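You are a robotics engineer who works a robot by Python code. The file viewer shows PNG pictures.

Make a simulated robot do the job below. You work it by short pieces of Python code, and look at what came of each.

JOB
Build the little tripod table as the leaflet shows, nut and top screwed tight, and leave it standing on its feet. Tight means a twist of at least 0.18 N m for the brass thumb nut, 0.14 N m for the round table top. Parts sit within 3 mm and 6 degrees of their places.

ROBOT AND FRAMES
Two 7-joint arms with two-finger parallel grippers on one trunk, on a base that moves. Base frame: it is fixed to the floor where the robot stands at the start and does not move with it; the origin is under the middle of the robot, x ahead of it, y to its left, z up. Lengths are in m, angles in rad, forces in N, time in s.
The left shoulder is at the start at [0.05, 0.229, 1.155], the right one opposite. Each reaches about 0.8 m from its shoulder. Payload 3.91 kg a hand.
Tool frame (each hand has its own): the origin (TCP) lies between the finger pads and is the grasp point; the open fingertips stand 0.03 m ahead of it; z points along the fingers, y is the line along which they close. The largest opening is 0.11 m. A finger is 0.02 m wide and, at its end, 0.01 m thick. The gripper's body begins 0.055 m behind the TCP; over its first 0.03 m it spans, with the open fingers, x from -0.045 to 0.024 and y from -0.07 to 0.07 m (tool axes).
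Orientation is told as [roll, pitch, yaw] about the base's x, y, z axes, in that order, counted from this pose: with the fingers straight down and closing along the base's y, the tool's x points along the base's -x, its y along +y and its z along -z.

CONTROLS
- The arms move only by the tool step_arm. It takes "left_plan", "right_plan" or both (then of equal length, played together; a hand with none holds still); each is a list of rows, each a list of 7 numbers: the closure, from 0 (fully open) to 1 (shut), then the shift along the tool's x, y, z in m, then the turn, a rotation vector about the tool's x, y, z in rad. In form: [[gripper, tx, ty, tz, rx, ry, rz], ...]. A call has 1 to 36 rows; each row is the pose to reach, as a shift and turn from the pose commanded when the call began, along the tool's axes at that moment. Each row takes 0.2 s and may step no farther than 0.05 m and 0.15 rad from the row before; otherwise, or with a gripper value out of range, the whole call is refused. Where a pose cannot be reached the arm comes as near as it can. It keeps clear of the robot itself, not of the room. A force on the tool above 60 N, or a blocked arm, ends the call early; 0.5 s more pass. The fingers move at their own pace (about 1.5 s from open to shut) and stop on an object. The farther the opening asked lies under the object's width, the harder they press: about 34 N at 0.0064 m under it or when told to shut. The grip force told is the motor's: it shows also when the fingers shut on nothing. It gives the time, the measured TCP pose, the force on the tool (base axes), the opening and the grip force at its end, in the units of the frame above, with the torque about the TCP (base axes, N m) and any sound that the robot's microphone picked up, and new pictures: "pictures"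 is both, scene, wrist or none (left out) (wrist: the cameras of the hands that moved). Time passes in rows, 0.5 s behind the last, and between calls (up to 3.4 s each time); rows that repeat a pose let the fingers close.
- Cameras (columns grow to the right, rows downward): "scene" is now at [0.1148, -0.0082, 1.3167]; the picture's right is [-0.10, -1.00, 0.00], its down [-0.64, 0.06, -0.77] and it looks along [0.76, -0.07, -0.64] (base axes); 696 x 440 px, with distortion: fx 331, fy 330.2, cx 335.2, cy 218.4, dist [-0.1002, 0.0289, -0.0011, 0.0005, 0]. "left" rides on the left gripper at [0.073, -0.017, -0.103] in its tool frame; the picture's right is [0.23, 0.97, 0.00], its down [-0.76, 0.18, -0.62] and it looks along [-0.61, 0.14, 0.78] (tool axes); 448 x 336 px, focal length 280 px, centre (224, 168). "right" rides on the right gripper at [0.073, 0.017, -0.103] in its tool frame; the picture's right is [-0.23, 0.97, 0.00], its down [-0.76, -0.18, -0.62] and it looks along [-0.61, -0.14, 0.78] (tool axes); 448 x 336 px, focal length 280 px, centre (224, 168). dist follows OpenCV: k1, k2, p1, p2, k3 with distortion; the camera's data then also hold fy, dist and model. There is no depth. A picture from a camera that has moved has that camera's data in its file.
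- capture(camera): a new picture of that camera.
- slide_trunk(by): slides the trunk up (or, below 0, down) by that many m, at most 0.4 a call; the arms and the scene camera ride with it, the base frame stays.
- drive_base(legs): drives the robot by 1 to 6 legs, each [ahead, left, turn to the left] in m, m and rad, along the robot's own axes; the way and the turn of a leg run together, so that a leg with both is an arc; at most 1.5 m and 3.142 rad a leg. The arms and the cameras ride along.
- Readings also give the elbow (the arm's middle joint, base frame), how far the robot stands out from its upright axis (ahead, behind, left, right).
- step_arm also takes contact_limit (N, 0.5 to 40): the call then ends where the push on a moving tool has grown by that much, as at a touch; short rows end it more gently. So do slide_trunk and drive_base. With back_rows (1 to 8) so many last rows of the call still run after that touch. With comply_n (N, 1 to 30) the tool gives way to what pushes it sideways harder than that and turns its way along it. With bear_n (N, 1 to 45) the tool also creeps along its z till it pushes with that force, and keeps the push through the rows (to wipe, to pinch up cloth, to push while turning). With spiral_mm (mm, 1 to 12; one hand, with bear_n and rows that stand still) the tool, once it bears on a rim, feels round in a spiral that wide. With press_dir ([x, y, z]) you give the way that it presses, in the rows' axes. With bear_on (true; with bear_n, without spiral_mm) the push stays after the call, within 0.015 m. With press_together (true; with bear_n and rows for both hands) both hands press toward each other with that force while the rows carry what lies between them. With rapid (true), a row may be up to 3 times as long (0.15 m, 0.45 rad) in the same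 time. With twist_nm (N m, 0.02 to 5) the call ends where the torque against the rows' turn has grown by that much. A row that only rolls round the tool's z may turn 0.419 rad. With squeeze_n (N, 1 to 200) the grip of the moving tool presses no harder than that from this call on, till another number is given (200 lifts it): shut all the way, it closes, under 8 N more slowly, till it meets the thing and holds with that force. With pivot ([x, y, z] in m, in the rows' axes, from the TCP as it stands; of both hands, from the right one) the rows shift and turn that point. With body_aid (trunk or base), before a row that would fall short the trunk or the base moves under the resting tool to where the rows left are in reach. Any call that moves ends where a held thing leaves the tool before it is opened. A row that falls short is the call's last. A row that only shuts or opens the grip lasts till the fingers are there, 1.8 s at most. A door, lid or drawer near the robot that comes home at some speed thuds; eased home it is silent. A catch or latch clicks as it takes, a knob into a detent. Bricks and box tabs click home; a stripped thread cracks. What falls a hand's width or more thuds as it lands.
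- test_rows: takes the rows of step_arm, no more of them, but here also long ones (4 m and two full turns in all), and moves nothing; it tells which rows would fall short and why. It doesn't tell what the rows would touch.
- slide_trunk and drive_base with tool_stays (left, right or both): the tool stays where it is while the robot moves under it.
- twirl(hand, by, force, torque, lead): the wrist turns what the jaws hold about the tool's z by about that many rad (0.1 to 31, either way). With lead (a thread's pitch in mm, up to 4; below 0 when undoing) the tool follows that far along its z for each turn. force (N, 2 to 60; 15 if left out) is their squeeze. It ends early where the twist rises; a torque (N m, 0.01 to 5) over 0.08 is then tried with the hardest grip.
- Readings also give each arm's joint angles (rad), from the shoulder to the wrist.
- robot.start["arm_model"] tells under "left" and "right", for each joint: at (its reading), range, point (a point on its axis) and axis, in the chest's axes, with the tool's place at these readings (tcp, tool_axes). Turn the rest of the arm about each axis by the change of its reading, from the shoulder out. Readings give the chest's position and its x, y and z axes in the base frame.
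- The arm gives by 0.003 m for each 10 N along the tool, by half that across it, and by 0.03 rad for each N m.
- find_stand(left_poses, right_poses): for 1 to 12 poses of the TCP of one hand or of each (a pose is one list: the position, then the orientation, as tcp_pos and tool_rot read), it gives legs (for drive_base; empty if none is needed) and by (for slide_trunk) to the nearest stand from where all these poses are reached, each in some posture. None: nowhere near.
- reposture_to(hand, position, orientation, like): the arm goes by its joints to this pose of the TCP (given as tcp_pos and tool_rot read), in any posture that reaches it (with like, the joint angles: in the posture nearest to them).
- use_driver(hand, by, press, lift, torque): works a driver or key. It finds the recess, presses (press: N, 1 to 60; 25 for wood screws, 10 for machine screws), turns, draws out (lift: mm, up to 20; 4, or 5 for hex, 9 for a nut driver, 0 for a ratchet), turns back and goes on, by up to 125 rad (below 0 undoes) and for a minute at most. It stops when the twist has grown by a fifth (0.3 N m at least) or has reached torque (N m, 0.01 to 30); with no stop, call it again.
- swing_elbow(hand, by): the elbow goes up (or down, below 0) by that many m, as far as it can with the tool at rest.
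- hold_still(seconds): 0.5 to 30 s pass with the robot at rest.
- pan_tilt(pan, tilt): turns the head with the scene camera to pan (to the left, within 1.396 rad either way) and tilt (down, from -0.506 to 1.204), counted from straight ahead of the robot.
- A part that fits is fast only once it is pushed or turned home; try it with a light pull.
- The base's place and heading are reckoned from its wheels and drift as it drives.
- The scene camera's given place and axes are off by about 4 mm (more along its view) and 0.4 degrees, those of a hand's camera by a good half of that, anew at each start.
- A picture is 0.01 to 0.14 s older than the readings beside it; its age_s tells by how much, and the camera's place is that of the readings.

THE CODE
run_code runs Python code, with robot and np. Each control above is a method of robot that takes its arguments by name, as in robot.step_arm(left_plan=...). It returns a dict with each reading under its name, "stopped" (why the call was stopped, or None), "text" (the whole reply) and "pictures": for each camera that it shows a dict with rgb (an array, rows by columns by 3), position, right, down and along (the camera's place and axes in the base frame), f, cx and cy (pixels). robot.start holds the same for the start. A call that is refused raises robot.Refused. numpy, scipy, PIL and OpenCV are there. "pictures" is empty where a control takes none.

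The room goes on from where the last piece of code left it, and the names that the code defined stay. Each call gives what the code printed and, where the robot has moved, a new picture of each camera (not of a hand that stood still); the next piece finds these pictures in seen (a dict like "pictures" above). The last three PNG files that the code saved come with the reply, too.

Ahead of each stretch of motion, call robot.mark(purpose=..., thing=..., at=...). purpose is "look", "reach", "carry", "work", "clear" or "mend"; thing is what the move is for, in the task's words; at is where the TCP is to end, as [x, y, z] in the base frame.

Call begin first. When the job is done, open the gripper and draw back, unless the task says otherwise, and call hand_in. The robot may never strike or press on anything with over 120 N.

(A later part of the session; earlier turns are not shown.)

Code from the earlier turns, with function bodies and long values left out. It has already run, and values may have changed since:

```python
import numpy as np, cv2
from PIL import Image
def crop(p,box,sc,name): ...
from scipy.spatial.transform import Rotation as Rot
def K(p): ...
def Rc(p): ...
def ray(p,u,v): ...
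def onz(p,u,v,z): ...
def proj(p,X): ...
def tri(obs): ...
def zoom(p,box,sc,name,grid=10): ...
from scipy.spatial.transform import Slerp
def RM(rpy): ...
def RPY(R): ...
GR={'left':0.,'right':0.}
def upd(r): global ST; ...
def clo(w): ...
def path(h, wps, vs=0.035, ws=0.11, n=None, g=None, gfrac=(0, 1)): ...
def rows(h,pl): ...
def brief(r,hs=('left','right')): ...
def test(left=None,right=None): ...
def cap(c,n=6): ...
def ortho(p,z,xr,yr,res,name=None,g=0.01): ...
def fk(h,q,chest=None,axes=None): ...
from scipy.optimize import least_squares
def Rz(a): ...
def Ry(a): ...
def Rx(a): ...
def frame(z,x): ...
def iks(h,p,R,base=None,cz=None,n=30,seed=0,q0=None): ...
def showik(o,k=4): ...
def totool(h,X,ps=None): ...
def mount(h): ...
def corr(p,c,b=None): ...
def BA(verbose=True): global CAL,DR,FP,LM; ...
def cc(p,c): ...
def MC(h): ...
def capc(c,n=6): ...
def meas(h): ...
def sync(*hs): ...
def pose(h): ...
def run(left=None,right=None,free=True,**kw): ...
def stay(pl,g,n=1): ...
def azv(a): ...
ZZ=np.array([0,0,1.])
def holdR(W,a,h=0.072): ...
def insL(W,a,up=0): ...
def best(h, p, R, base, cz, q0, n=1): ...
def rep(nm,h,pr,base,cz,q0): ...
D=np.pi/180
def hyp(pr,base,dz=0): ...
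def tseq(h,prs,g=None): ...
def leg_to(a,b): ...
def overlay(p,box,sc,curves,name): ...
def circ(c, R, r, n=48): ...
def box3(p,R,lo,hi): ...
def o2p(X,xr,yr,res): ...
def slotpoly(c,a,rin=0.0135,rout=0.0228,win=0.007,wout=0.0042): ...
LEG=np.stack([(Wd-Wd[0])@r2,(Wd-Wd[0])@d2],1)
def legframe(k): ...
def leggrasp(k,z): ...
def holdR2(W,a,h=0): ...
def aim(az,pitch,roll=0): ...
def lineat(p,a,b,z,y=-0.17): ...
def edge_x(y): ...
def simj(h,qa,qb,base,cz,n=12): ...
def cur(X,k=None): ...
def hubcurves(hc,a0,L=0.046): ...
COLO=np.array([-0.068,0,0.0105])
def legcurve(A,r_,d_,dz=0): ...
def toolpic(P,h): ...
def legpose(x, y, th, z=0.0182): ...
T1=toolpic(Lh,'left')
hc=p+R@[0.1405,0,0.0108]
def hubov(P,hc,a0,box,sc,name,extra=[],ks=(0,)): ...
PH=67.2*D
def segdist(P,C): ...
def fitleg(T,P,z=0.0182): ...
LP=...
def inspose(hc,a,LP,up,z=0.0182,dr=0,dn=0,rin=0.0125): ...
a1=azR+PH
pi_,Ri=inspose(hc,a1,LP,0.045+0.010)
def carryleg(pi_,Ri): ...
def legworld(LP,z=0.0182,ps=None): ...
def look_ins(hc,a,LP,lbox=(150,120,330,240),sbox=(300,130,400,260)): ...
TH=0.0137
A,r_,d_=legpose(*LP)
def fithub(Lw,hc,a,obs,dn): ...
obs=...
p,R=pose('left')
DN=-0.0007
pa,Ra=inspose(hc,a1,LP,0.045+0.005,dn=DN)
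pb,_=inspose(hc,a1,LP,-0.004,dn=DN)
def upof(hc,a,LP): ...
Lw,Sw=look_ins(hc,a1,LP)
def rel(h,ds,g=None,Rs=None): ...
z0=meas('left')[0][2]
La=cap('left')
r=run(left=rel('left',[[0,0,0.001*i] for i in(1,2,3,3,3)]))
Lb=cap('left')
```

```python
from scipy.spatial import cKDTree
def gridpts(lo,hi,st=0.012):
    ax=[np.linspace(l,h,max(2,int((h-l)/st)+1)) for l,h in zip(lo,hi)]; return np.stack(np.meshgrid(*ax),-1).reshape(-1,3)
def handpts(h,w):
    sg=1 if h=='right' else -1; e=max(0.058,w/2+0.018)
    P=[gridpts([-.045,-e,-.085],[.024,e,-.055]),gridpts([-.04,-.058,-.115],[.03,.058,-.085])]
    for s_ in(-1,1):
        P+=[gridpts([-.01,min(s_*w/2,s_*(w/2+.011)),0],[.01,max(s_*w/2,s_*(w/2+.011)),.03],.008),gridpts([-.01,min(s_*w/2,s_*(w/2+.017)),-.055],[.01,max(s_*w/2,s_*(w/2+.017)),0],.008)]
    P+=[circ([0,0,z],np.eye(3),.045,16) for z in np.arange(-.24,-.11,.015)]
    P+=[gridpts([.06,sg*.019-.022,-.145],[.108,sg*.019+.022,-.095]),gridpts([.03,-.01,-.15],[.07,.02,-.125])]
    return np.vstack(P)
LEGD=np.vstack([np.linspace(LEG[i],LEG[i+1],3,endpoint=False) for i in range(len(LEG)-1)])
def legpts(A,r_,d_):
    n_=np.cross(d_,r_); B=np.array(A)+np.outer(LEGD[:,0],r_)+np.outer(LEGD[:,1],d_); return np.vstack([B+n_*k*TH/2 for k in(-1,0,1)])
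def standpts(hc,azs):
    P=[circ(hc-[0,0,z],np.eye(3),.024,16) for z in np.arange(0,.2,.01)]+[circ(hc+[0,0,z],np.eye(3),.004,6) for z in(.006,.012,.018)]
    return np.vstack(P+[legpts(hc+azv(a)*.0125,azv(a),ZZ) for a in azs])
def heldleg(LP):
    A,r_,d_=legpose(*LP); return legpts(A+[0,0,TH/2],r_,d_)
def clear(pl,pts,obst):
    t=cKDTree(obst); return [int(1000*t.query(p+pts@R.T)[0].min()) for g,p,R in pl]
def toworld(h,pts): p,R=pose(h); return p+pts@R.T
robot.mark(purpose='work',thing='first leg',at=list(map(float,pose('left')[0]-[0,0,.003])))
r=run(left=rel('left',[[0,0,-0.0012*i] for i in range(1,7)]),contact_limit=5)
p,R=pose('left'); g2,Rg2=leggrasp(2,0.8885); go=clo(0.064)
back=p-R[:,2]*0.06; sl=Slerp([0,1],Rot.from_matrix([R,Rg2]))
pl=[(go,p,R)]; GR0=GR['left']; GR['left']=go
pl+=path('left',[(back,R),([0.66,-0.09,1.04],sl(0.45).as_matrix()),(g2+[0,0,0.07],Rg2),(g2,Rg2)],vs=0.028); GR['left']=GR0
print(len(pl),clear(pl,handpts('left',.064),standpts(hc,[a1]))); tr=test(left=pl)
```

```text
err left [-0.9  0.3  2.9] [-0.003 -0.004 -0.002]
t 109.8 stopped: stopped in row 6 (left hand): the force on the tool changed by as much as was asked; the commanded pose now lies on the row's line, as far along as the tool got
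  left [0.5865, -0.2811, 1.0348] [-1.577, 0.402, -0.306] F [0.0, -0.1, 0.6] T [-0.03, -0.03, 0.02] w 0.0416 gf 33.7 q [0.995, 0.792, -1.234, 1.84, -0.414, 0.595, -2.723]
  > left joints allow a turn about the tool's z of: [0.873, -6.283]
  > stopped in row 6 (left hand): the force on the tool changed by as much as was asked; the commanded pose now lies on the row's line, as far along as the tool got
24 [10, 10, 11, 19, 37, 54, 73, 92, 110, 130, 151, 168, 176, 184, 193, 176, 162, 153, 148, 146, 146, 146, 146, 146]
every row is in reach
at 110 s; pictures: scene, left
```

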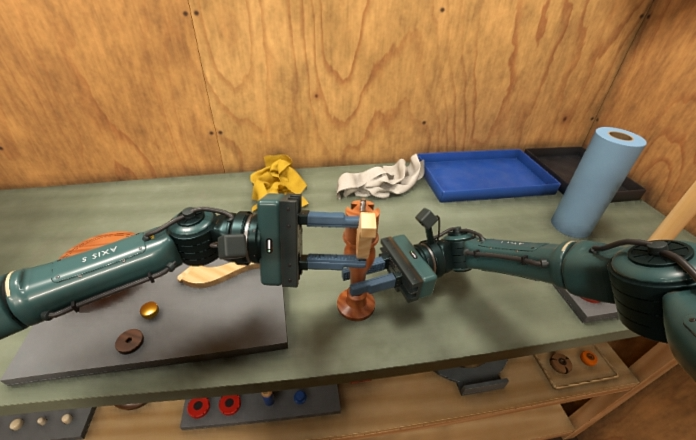

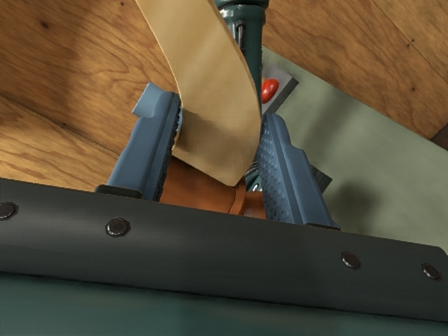

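```python
def release_and_go(gp,Rg_,mid,go=clo(0.064)):
    p,R=pose('left'); back=p-R[:,2]*0.06; sl=Slerp([0,1],Rot.from_matrix([R,Rg_]))
    pl=[(go,p,R)]; g0=GR['left']; GR['left']=go
    pl+=path('left',[(back,R),(mid,sl(0.45).as_matrix()),(gp+[0,0,0.07],Rg_),(gp+[0,0,0.008],Rg_)],vs=0.028); GR['left']=g0
    return pl
def touch_grip(Rg_,xy,zmin=0.882,up=0.0012,gfin=1.0,**kw):
    pe=np.array([xy[0],xy[1],zmin]); pl=path('left',[(pe,Rg_)],n=6); g=GR['left']
    pl+=[(g,pe+[0,0,up],Rg_),(gfin,pe+[0,0,up],Rg_)]
    r=run(left=pl,contact_limit=2.5,back_rows=2,**kw); sync('left'); return r
robot.mark(purpose='reach',thing='second leg',at=list(map(float,g2)))
r=run(left=release_and_go(g2,Rg2,[0.66,-0.09,1.04]))
if not r['stopped']: r=touch_grip(Rg2,g2)
T2=toolpic(cap('left',8),'left'); overlay(T2,(130,0,310,215),5,[legcurve(*legpose(*LP))],'a.png')
```

```text
err left [0.2 0.2 1.1] [ 0.004  0.001 -0.001]
t 115.4 stopped: None
  left [0.732, -0.0624, 0.8976] [0.002, -0.003, 1.179] F [-0.5, -0.2, 0.4] T [-0.03, 0.02, -0.04] w 0.0641 gf 0.1 q [1.585, 0.822, -1.805, 1.564, -1.562, 1.349, -0.92]
  > left joints allow a turn about the tool's z of: [1.92, -3.84]
  err left [ 1.6 -1.1  8.1] [ 0.004  0.001 -0.001]
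t 118.5 stopped: None
  left [0.7334, -0.0637, 0.8913] [0.002, -0.003, 1.179] F [0.4, 1.0, 0.2] T [-0.01, 0.03, 0.0] w 0.0415 gf 33.9 q [1.569, 0.817, -1.806, 1.555, -1.571, 1.337, -0.922]
  > left joints allow a turn about the tool's z of: [1.92, -3.84]
  > a touch in row 5; it went on from row 7
at 119 s; pictures: scene, right, left, a.png
```

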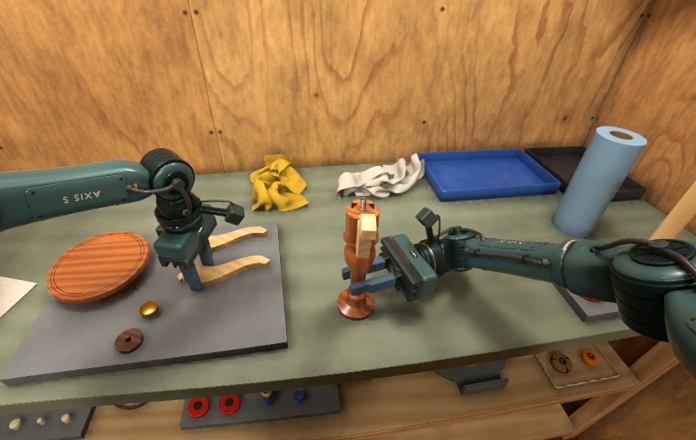

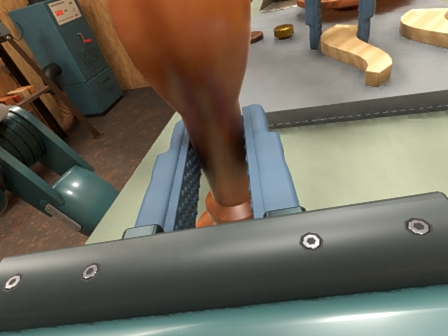

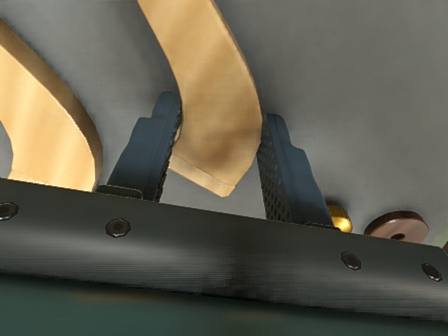

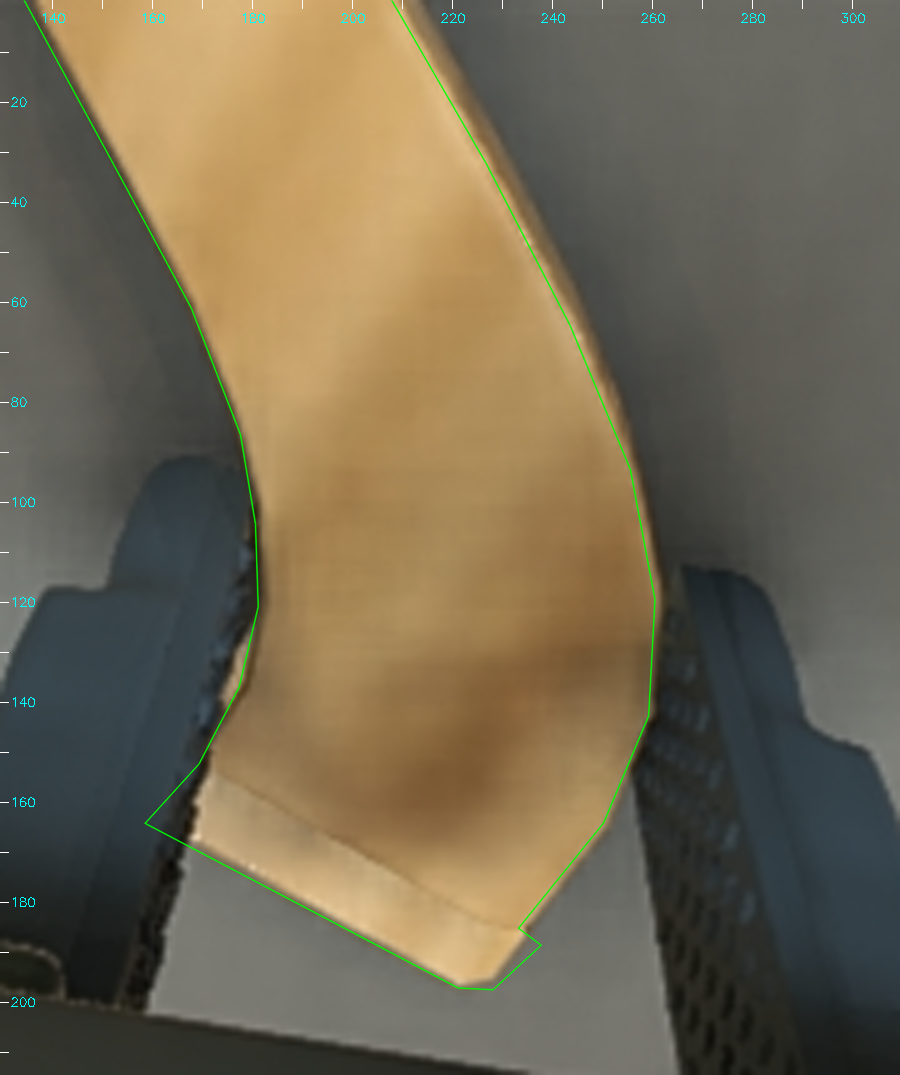

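```python
LP1=LP.copy()
LP=fitleg(T2,[(168,168),(190,179.7),(219,195.3),(231.5,190.3),(243.8,62),(256.7,92),(261.3,125),(168,59),(178.3,85),(144.3,12),(215.8,10),(242.7,176)])
def swingR(a_from,a_to,lift=0.004,ws=0.11,c=None,g=None):
    p,R=pose('right'); c=p+R@COLO if c is None else c
    n=int(abs(a_to-a_from)/ws)+2; t=np.linspace(0,1,n+1)[1:]; a=0.2; v=1/(1-a)
    e=np.where(t<a,v*t*t/(2*a),np.where(t>1-a,1-v*(1-t)**2/(2*a),v*(t-a/2))); out=[]
    for ti,ei in zip(t,e):
        Z=Rz((a_to-a_from)*ei); out.append((GR['right'] if g is None else g,c+Z@(p-c)+ZZ*lift*min(1,4*ti,4*(1-ti)),Z@R))
    return out
pr=swingR(95*D,-10*D); print(len(pr)); tr=test(right=pr)
print(min(cKDTree(toworld('left',handpts('left',.042))).query(standpts(hc,[a1-k*D for k in range(0,110,10)]))[0]))
if 'every row' in tr['text']:
    robot.mark(purpose='work',thing='column',at=list(map(float,pr[-1][1]))); r=run(right=pr); print(r['right_elbow'],r['chest position'],r['left_wrist_force'])
```

```text
leg fit [-0.0009 -0.      0.0144] [-0.  -0.1  0.  -2.4 -0.2  0.3  0.5  0.5  0.1 -0.6 -0.6  2. ]
18
every row is in reach
0.085481095995041
  err right [-0.4  1.   0.3] [-0.002  0.005 -0.003]
t 123.6 stopped: None
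  right [0.6143, -0.3165, 0.9084] [2.116, 1.568, -1.197] F [-0.5, -0.1, -1.2] T [-0.01, 0.02, -0.01] w 0.0237 gf 33.8 q [0.028, 0.12, -0.771, 1.906, -1.14, -0.714, -1.99]
  > right joints allow a turn about the tool's z of: [0.0, -2.269]
[0.1699, -0.4237, 0.8467] [0.1729, -0.1607, 1.1568] [-0.5, -0.4, -0.9]
at 124 s; pictures: scene, right
```

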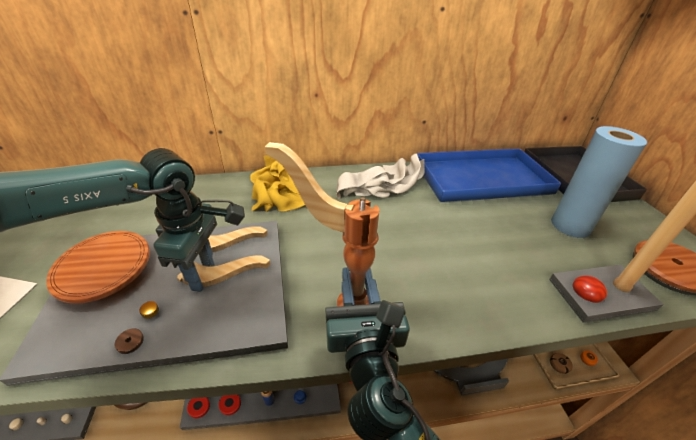

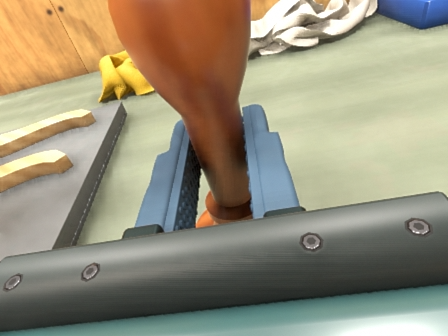

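```python
s10=capc('scene',14); p,R=pose('right'); hc=p+R@[0.1405,0,0.0108]; azR=np.arctan2(R[1,2],R[0,2]); print(hc,azR/D)
aL1=azR+PH; a2=aL1+120*D; print(a2/D)
hubov(s10,hc,a2,(335,185,390,255),16,'a.png')
overlay(s10,(255,130,390,255),8,[(legcurve(hc+azv(aL1)*.0125,azv(aL1),ZZ,k*TH/2),(255,0,255)) for k in(-1,1)],'b.png')
```

```text
[ 0.62464854 -0.31883606  1.04873706] -9.691723206264204
177.5082767937358
at 124 s; pictures: a.png, b.png
```

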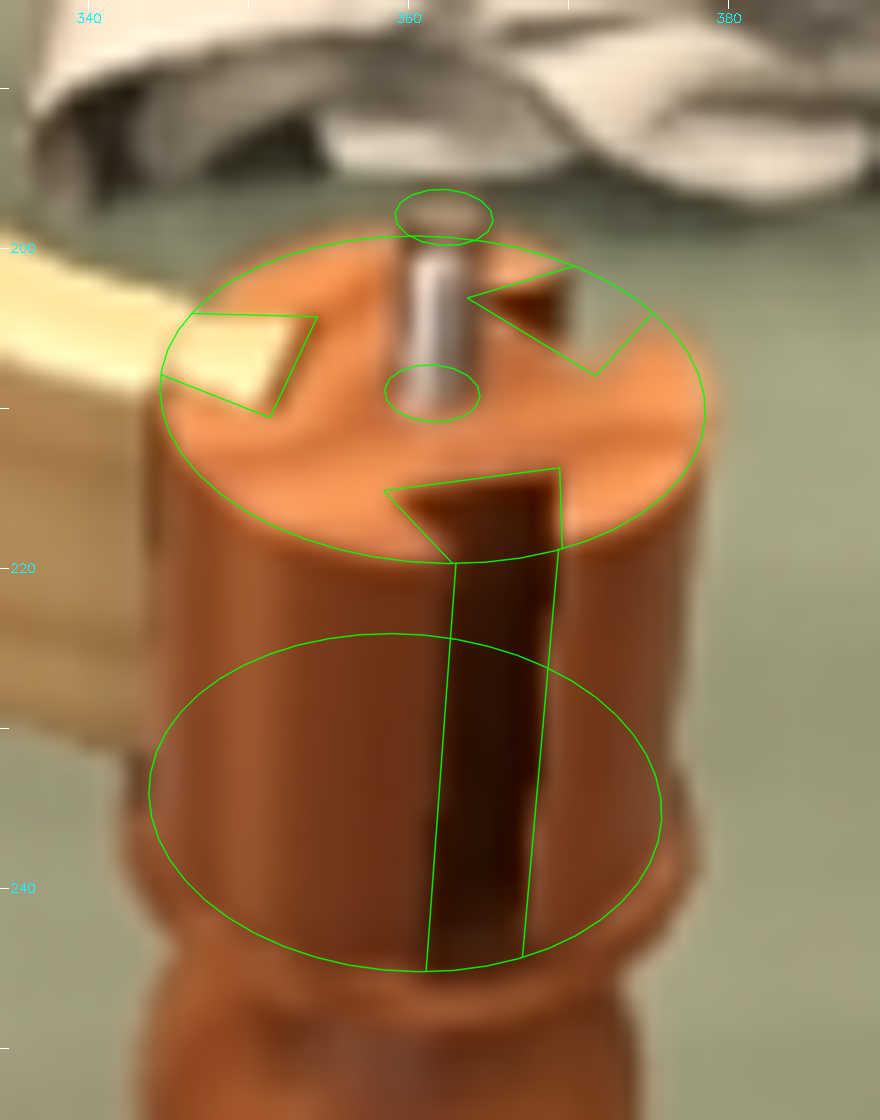

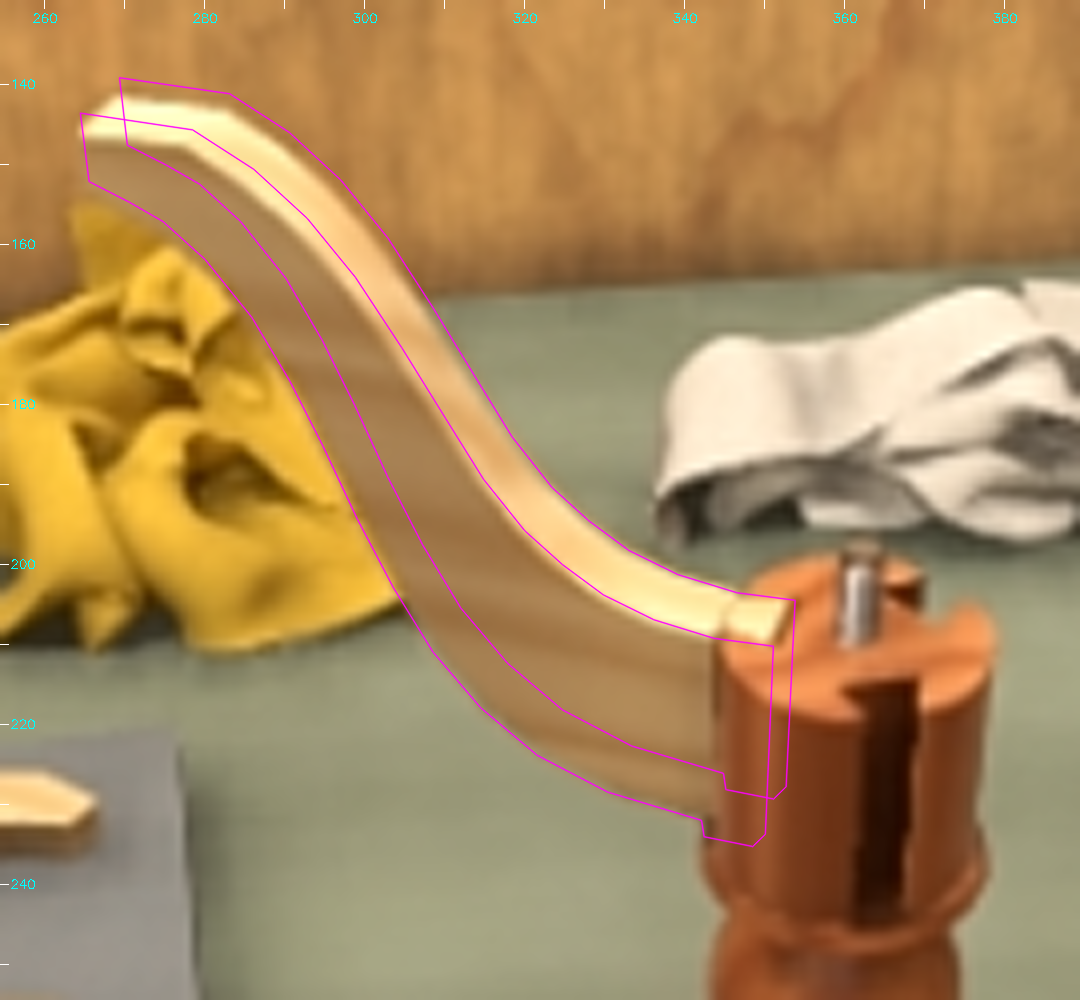

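```python
def carryleg(pi_,Ri,m1,m2,f1=0.45,f2=0.85):
    p,R=pose('left'); sl=Slerp([0,1],Rot.from_matrix([R,Ri]))
    back=pi_-Ri[:,2]*0.07+[0,0,0.006]
    return path('left',[(p+[0,0,0.035],R),(m1,sl(f1).as_matrix()),(m2,sl(f2).as_matrix()),(back,Ri),(pi_,Ri)],vs=0.028,ws=0.11)
pi_,Ri=inspose(hc,a2,LP,0.045+0.009,dn=DN)
pl=carryleg(pi_,Ri,[0.645,-0.05,1.0],[0.585,-0.13,1.08])
ob=np.vstack([standpts(hc,[aL1]),toworld('right',handpts('right',.024))])
print(len(pl)); print('hand',clear(pl,handpts('left',.042),ob)); print('leg',clear(pl,heldleg(LP),ob))
print('seated',clear([(1,*inspose(hc,a2,LP,u)) for u in(.03,0)],handpts('left',.064),ob))
tr=test(left=pl); tseq('left',[(p_,R_) for g_,p_,R_ in pl[::2]]+[inspose(hc,a2,LP,0)]);
```

```text
22
hand [83, 76, 61, 53, 60, 78, 98, 124, 152, 150, 131, 115, 103, 93, 86, 71, 62, 48, 36, 27, 25, 24]
leg [145, 144, 144, 135, 114, 93, 82, 79, 88, 90, 92, 98, 106, 92, 79, 60, 46, 32, 13, 10, 8, 8]
seated [19, 11]
every row is in reach
every row is in reach
at 124 s; pictures: scene
```

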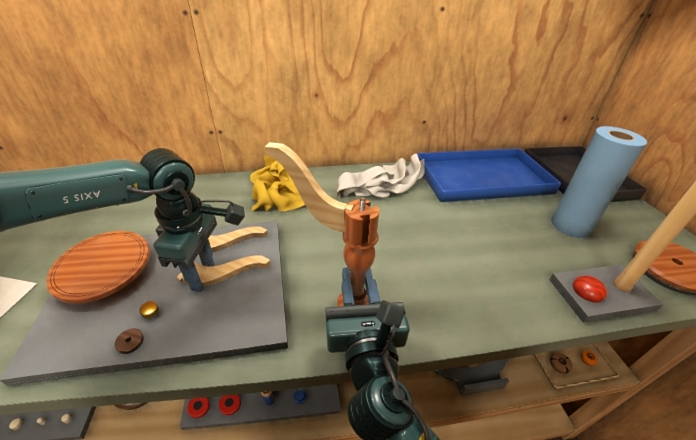

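```python
robot.mark(purpose='carry',thing='second leg',at=list(map(float,inspose(hc,a2,LP,0)[0])))
r=run(left=pl); print(r['left_elbow'],r['chest position'],r['right_tcp_pos'],r['right_wrist_force'])
Lw,Sw=look_ins(hc,a2,LP,sbox=(320,130,420,260))
```

```text
err left [-0.2  1.1  0.1] [ 0.003  0.004 -0.001]
t 128.3 stopped: None
  left [0.5773, -0.2899, 1.0884] [-1.568, 0.417, -0.043] F [0.7, 0.0, -0.4] T [-0.01, -0.03, 0.01] w 0.0415 gf 33.4 q [1.248, 0.883, -1.433, 2.11, -0.34, 0.098, -2.616]
  > left joints allow a turn about the tool's z of: [1.222, -6.283]
[0.55, 0.2004, 1.092] [0.1729, -0.1607, 1.1565] [0.6144, -0.3163, 0.9084] [0.1, 0.2, -1.2]
at 128 s; pictures: scene, right, left, a.png, b.png, c.png
```

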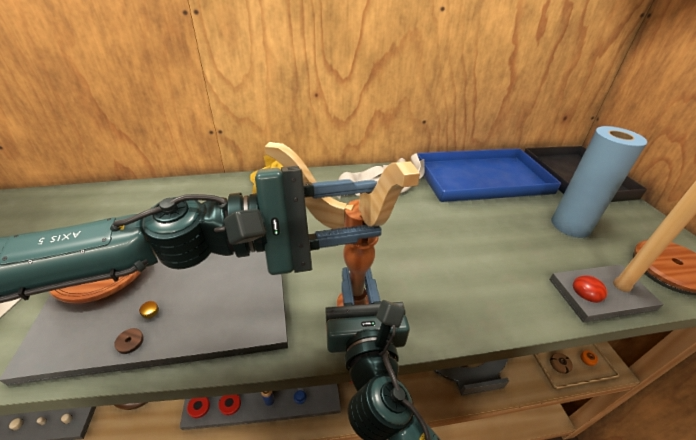

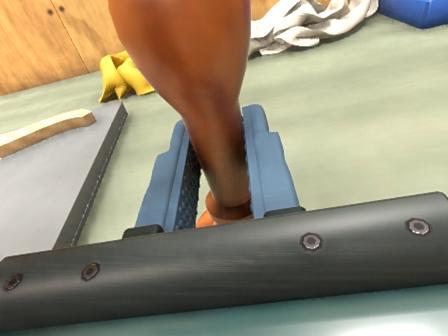

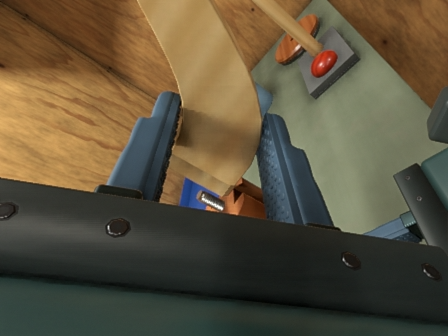

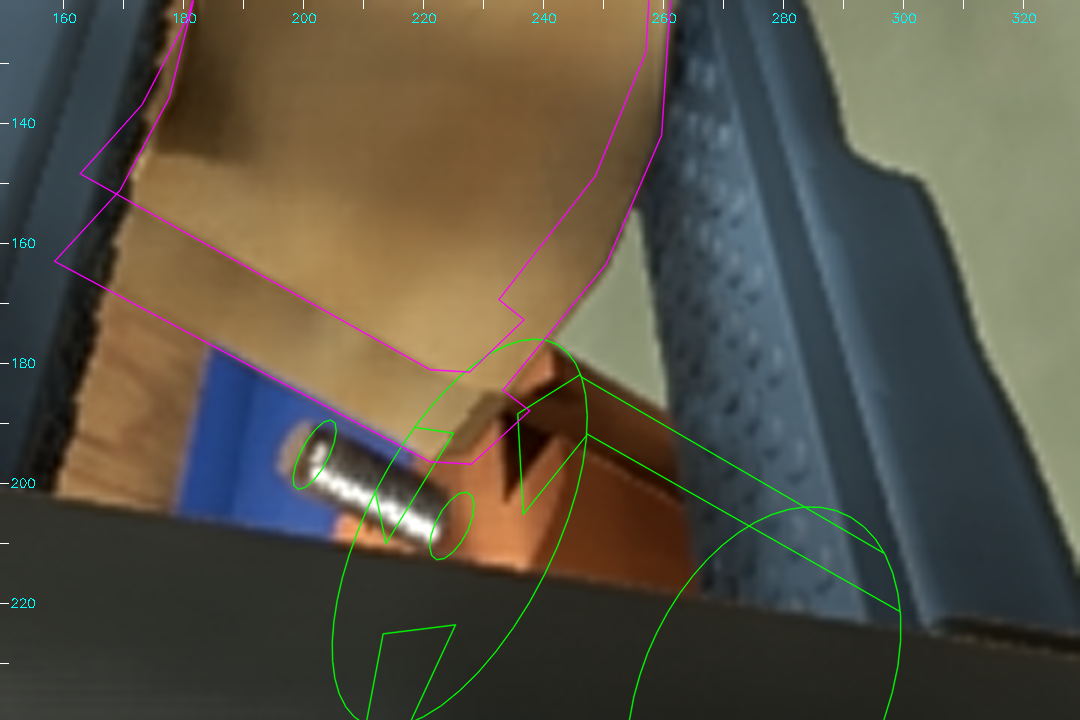

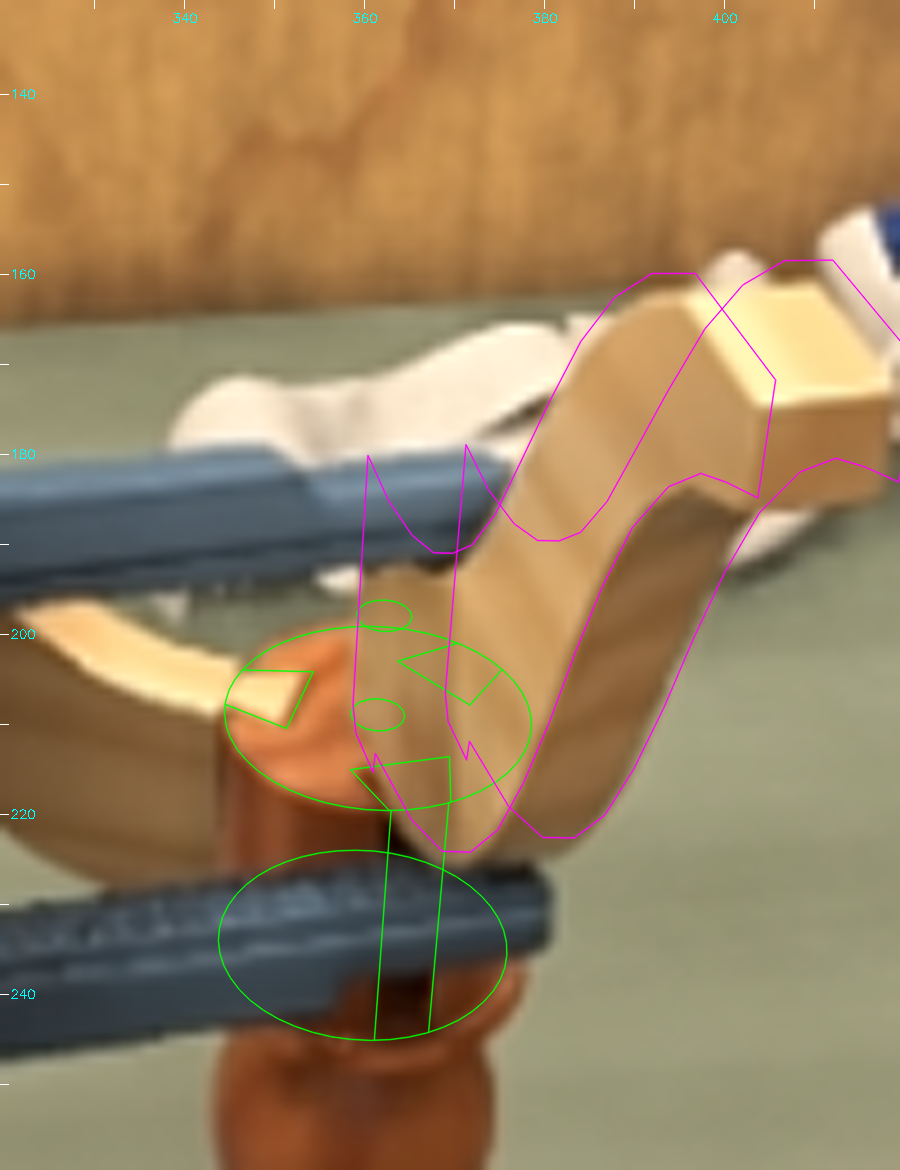

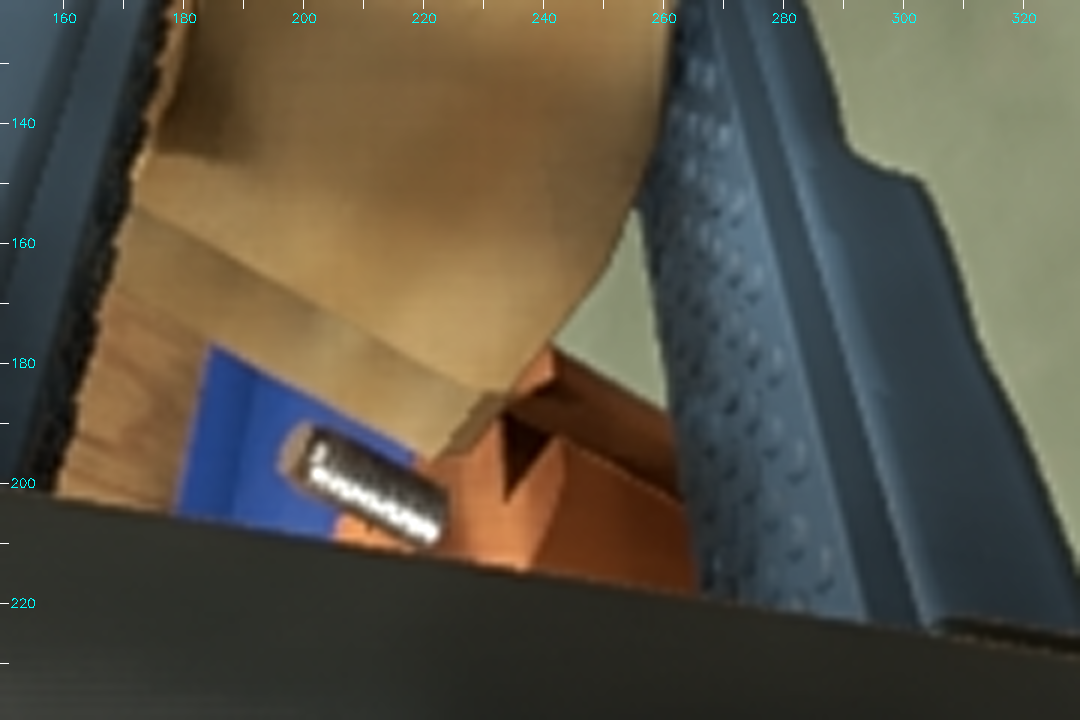

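```python
obs=[((.0223,.0045,0),(242.7,183)),((.0223,-.0045,0),(243.3,192)),((.012,-.007,0),(233.5,203.5)),((0,0,.017),(199.3,194.7))]
for dn in(0.001,0.0005,0,-.0005): fithub(Lw,hc,a2,obs,dn)
print(pose('left')[0]-pi_)
x=fithub(Lw,hc,a2,obs,0.0003)
```

```text
dn 0.001 dr,dz [-1.9  1.3] [-0.1 -1.2  0.1 -0.3 -0.5  0.7  0.6  0.9]
dn 0.0005 dr,dz [-1.5  1.6] [-0.1 -1.3  0.1 -0.3 -0.5  0.8  0.5  0.9]
dn 0 dr,dz [-1.1  1.9] [-0.  -1.3  0.2 -0.3 -0.5  0.8  0.3  0.9]
dn -0.0005 dr,dz [-0.8  2.2] [ 0.  -1.3  0.3 -0.3 -0.5  0.9  0.2  0.9]
[-6.69939151e-05  3.33294237e-04  4.32780573e-05]
dn 0.0003 dr,dz [-1.4  1.7] [-0.1 -1.3  0.2 -0.3 -0.5  0.8  0.4  0.9]
at 128 s; pictures: none, as the robot has not moved
```

```python
def slide_in(hc,a,LP,dr,dn,dz):
    pa,Ra=inspose(hc,a,LP,0.045+0.005+dz,dn=dn,dr=dr); pb,_=inspose(hc,a,LP,-0.006+dz,dn=dn,dr=dr)
    pl=[(1.0,pa+[0,0,.002],Ra)]+[(1.0,pa+(pb-pa)*u,Ra) for u in np.linspace(0,1,13)]
    r=run(left=pl,contact_limit=5); print('right F',r['right_wrist_force'],r['right_ft_torque'],'up',upof(hc,a,LP)-dz); return r
robot.mark(purpose='work',thing='second leg',at=list(map(float,inspose(hc,a2,LP,0)[0])))
r=slide_in(hc,a2,LP,-0.0023,0.0016,0.001)
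zoom(cap('left'),(150,120,330,240),6,'a.png'); zoom(cap('scene'),(320,170,420,270),9,'b.png');
```

```text
err left [-1.1  1.5  5.2] [-0.003 -0.001  0.001]
t 131.8 stopped: stopped in row 14 (left hand): the force on the tool changed by as much as was asked; the commanded pose now lies on the row's line, as far along as the tool got
  left [0.5786, -0.2919, 1.0345] [-1.574, 0.412, -0.044] F [0.5, -0.1, 0.1] T [0.0, -0.05, 0.02] w 0.0415 gf 34.1 q [0.976, 0.833, -1.285, 2.044, -0.557, 0.166, -2.594]
  > left joints allow a turn about the tool's z of: [1.047, -6.283]
  > stopped in row 14 (left hand): the force on the tool changed by as much as was asked; the commanded pose now lies on the row's line, as far along as the tool got
right F [-1.1, -0.9, -1.2] [-0.01, 0.01, 0.02] up -0.0007557398091625469
at 132 s; pictures: scene, right, left, a.png, b.png
```

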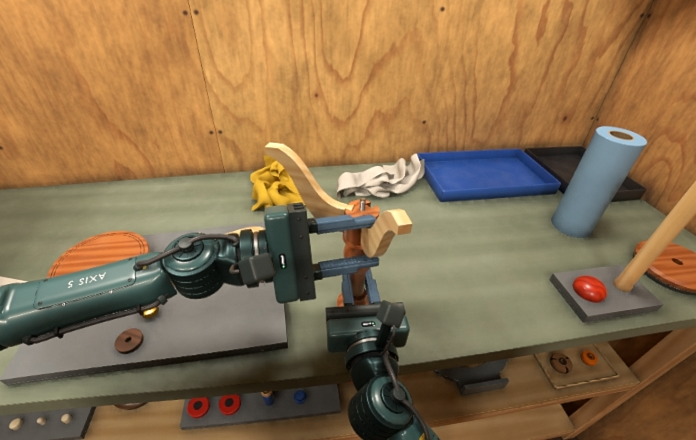

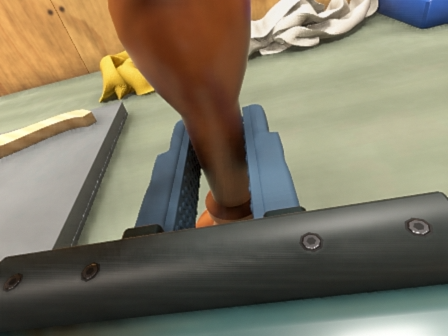

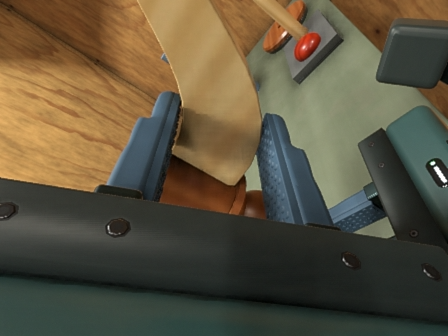

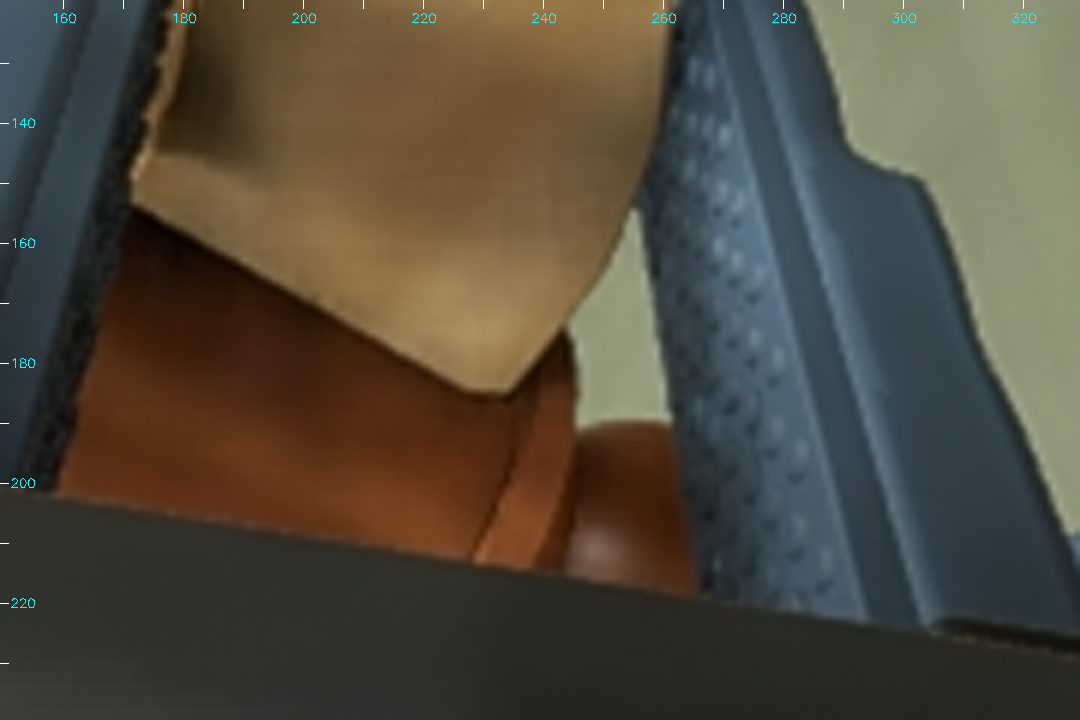

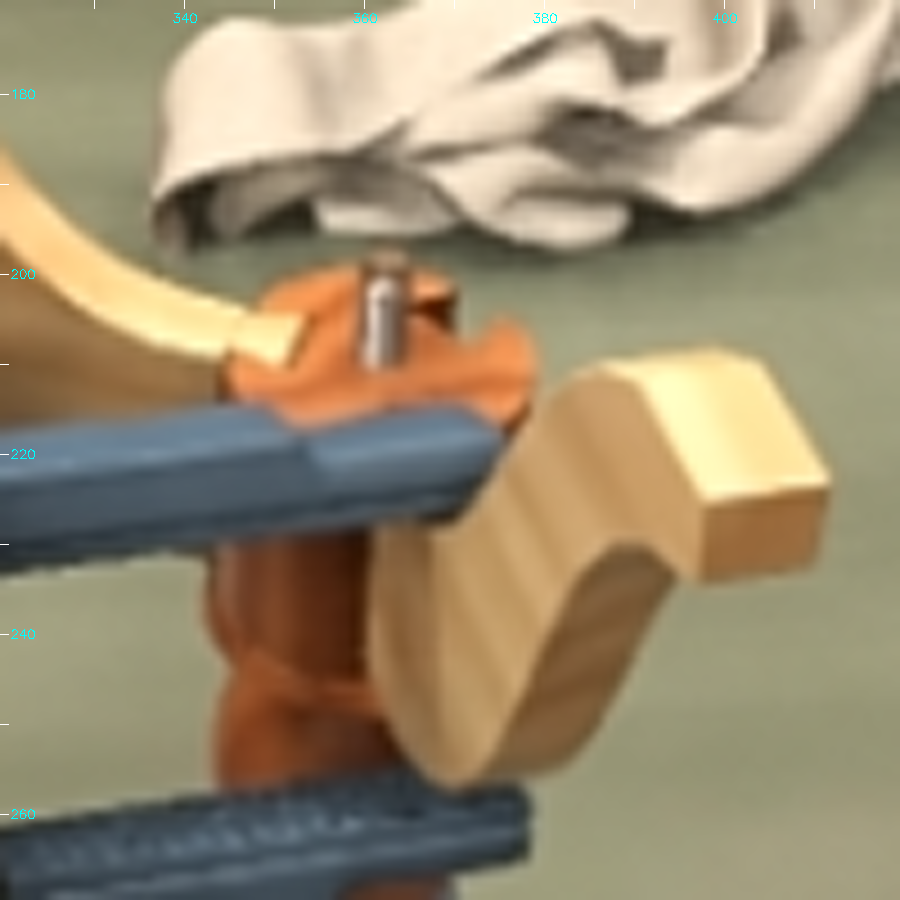

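```python
pc=pose('right')[0]+pose('right')[1]@COLO; print(pc)
for aa in(187.5,192.5):
    Rr_=frame(azv(-10*D),ZZ); pr_=np.array([pc[0],pc[1],pose('right')[0][2]])-Rr_[:,2]*0.002
    obr=pr_+handpts('right',.024)@Rr_.T
    print(aa,clear([(1,*inspose(hc,aa*D,LP,u)) for u in(.05,0)],handpts('left',.064),obr),cKDTree(obr).query(np.vstack([legpts(hc+azv(a*D)*.0125,azv(a*D),ZZ) for a in(aa,aa+120)]))[0].min())
go=clo(0.05); p,R=pose('right')
pr=swingR(-10*D,98*D,lift=0,g=go); n=len(pr)
pr=[(go,p,R)]+[(g,p_+R_[:,2]*0.0085*(i+1)/n,R_) for i,(g,p_,R_) in enumerate(pr)]
print(clear(pr,handpts('right',.05),np.vstack([toworld('left',handpts('left',.042)),legpts(hc+azv(a2)*.0125,azv(a2),ZZ)])))
tr=test(right=pr)
```

```text
[ 0.62525121 -0.31908817  0.84023787]
187.5 [30, 14] 0.02926547672717872
192.5 [29, 11] 0.030685023431790998
[33, 34, 34, 34, 34, 36, 40, 47, 54, 62, 61, 61, 62, 63, 65, 68, 70, 72, 72, 72]
every row is in reach
at 132 s; pictures: scene
```

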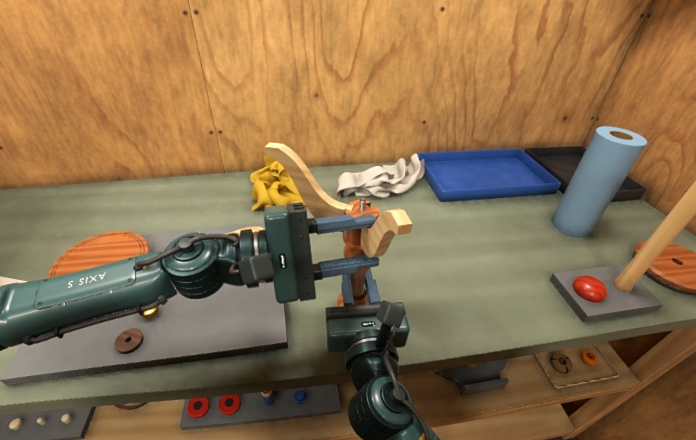

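```python
robot.mark(purpose='reach',thing='column',at=list(map(float,pr[-1][1])))
r=run(right=pr); print(r['right_elbow'],r['left_wrist_force'],r['left_ft_torque'])
TR=toolpic(cap('right',8),'right'); Rp=np.eye(3)[:,[1,2,0]]
def colcurves(y,z,x0=-0.068): return [circ([x0+h,y,z],Rp,r_) for h,r_ in[(0.007,.033),(0.0362,.0168),(0.042,.0118),(0.091,.0125),(0.122,.0225)]]
overlay(TR,(90,0,340,240),4,colcurves(0,0.002),'a.png')
```

```text
err right [-0.3  0.8  0.2] [ 0.005  0.002 -0.   ]
t 136.3 stopped: None
  right [0.6252, -0.3206, 0.9084] [-3.119, 1.561, 1.738] F [0.0, 0.6, 0.5] T [0.01, -0.02, 0.01] w 0.0499 gf 0.0 q [0.969, 0.325, -1.204, 0.857, -0.51, 1.529, -1.831]
  > right joints allow a turn about the tool's z of: [5.236, -1.222]
[0.3686, -0.5491, 0.9934] [-0.6, -0.4, -0.1] [-0.03, -0.05, -0.02]
at 136 s; pictures: scene, right, a.png
```

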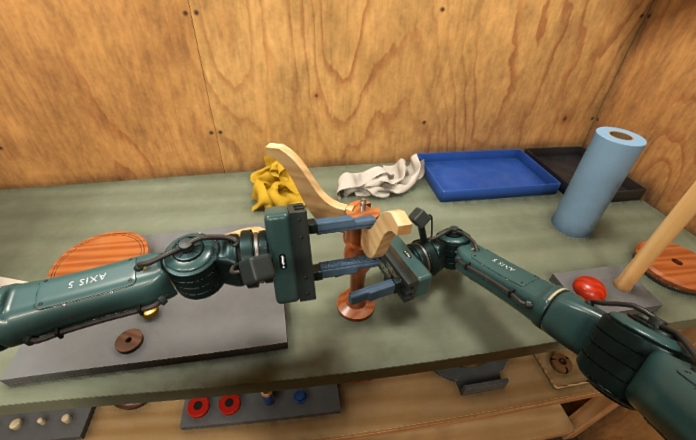

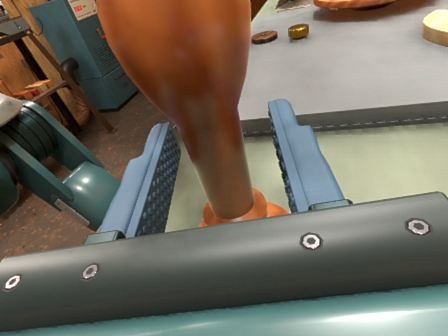

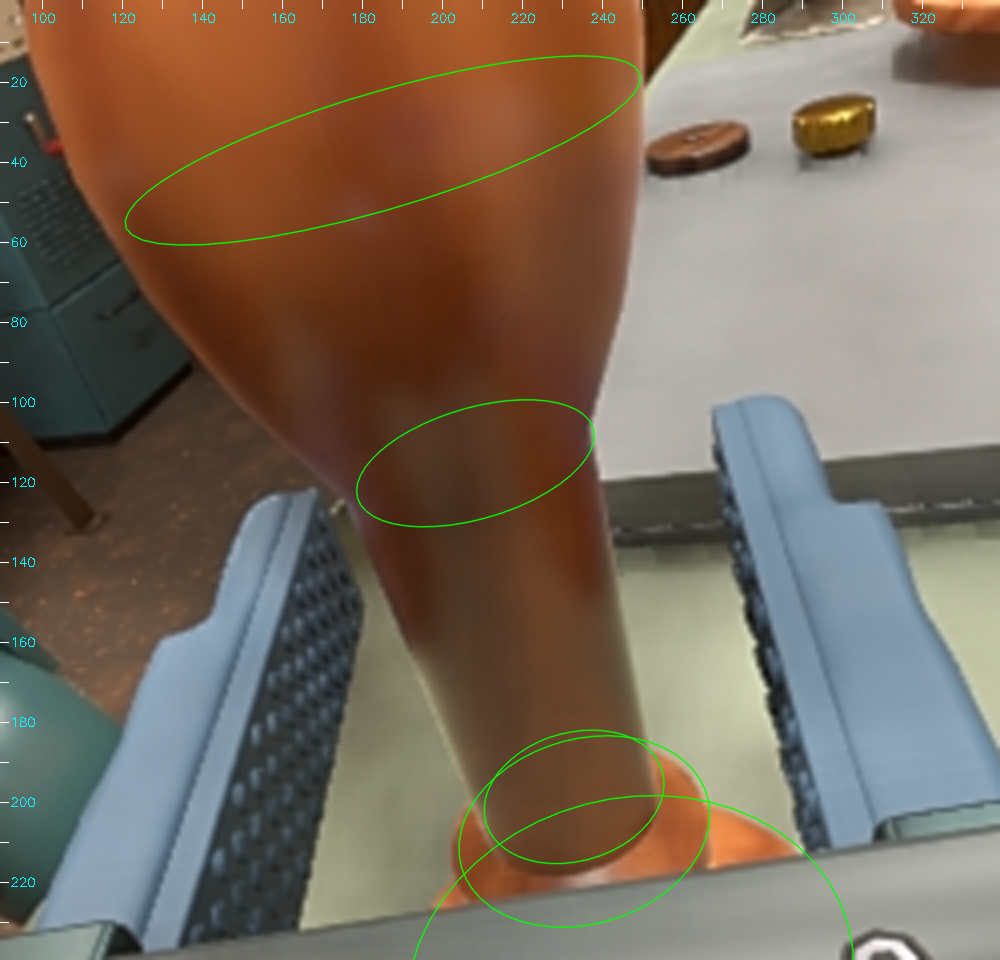

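```python
p,R=pose('right'); ps=p+R@[0,-0.0006,0]
r=run(right=[(GR['right'],ps,R),(1.0,ps,R)],free=False); print('left F',r['left_wrist_force'])
g3,Rg3=leggrasp(3,0.8885); go=clo(0.064)
p,R=pose('left'); sl=Slerp([0,1],Rot.from_matrix([R,Rg3])); g0=GR['left']; GR['left']=go
pl=[(go,p,R)]+path('left',[(p-R[:,2]*0.075,R),([0.60,-0.10,1.04],sl(0.25).as_matrix()),([0.70,-0.02,1.02],sl(0.7).as_matrix()),(g3+[0,0,0.065],Rg3),(g3+[0,0,0.008],Rg3)],vs=0.03); GR['left']=g0
cl=clear(pl,handpts('left',.064),standpts(hc,[aL1,a2])); print(len(pl),cl); tr=test(left=pl)
if min(cl[1:])>=9 and 'every row' in tr['text'] and r['right_width']>0.02:
    robot.mark(purpose='reach',thing='third leg',at=list(map(float,g3)))
    r=run(left=pl)
    if not r['stopped']: r=touch_grip(Rg3,g3)
    T3=toolpic(cap('left',8),'left'); overlay(T3,(130,0,310,215),5,[legcurve(*legpose(*LP))],'a.png')
```

```text
err right [-0.6 -1.1 -0.8] [0.003 0.    0.001]
t 137.2 stopped: None
  right [0.6242, -0.3223, 0.9075] [3.1, 1.562, 1.675] F [1.9, 1.0, 0.3] T [0.01, -0.04, 0.0] w 0.0244 gf 34.1 q [0.965, 0.33, -1.204, 0.866, -0.51, 1.527, -1.831]
  > right joints allow a turn about the tool's z of: [5.236, -1.222]
left F [-2.2, -0.2, 0.9]
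23 [10, 10, 10, 19, 40, 52, 63, 84, 105, 107, 115, 127, 144, 143, 130, 99, 87, 84, 87, 96, 106, 113, 115]
every row is in reach
  err left [ 1.6 -0.7 -0.8] [ 0.002  0.004 -0.003]
t 142.6 stopped: None
  left [0.8204, -0.0672, 0.8957] [0.004, 0.0, 1.179] F [0.0, -0.4, 0.0] T [0.02, -0.05, 0.03] w 0.0644 gf 0.1 q [1.421, 0.62, -1.522, 1.061, -1.66, 1.482, -1.215]
  > left joints allow a turn about the tool's z of: [1.745, -4.189]
  err left [-0.3 -1.   8.7] [-0.001  0.003 -0.003]
t 145.5 stopped: None
  left [0.8185, -0.0675, 0.8919] [0.002, 0.002, 1.179] F [0.1, -0.5, -0.5] T [0.01, -0.01, 0.04] w 0.0414 gf 33.8 q [1.41, 0.616, -1.522, 1.056, -1.663, 1.47, -1.216]
  > left joints allow a turn about the tool's z of: [1.745, -4.189]
  > a touch in row 5; it went on from row 7
at 146 s; pictures: scene, right, left, a.png
```

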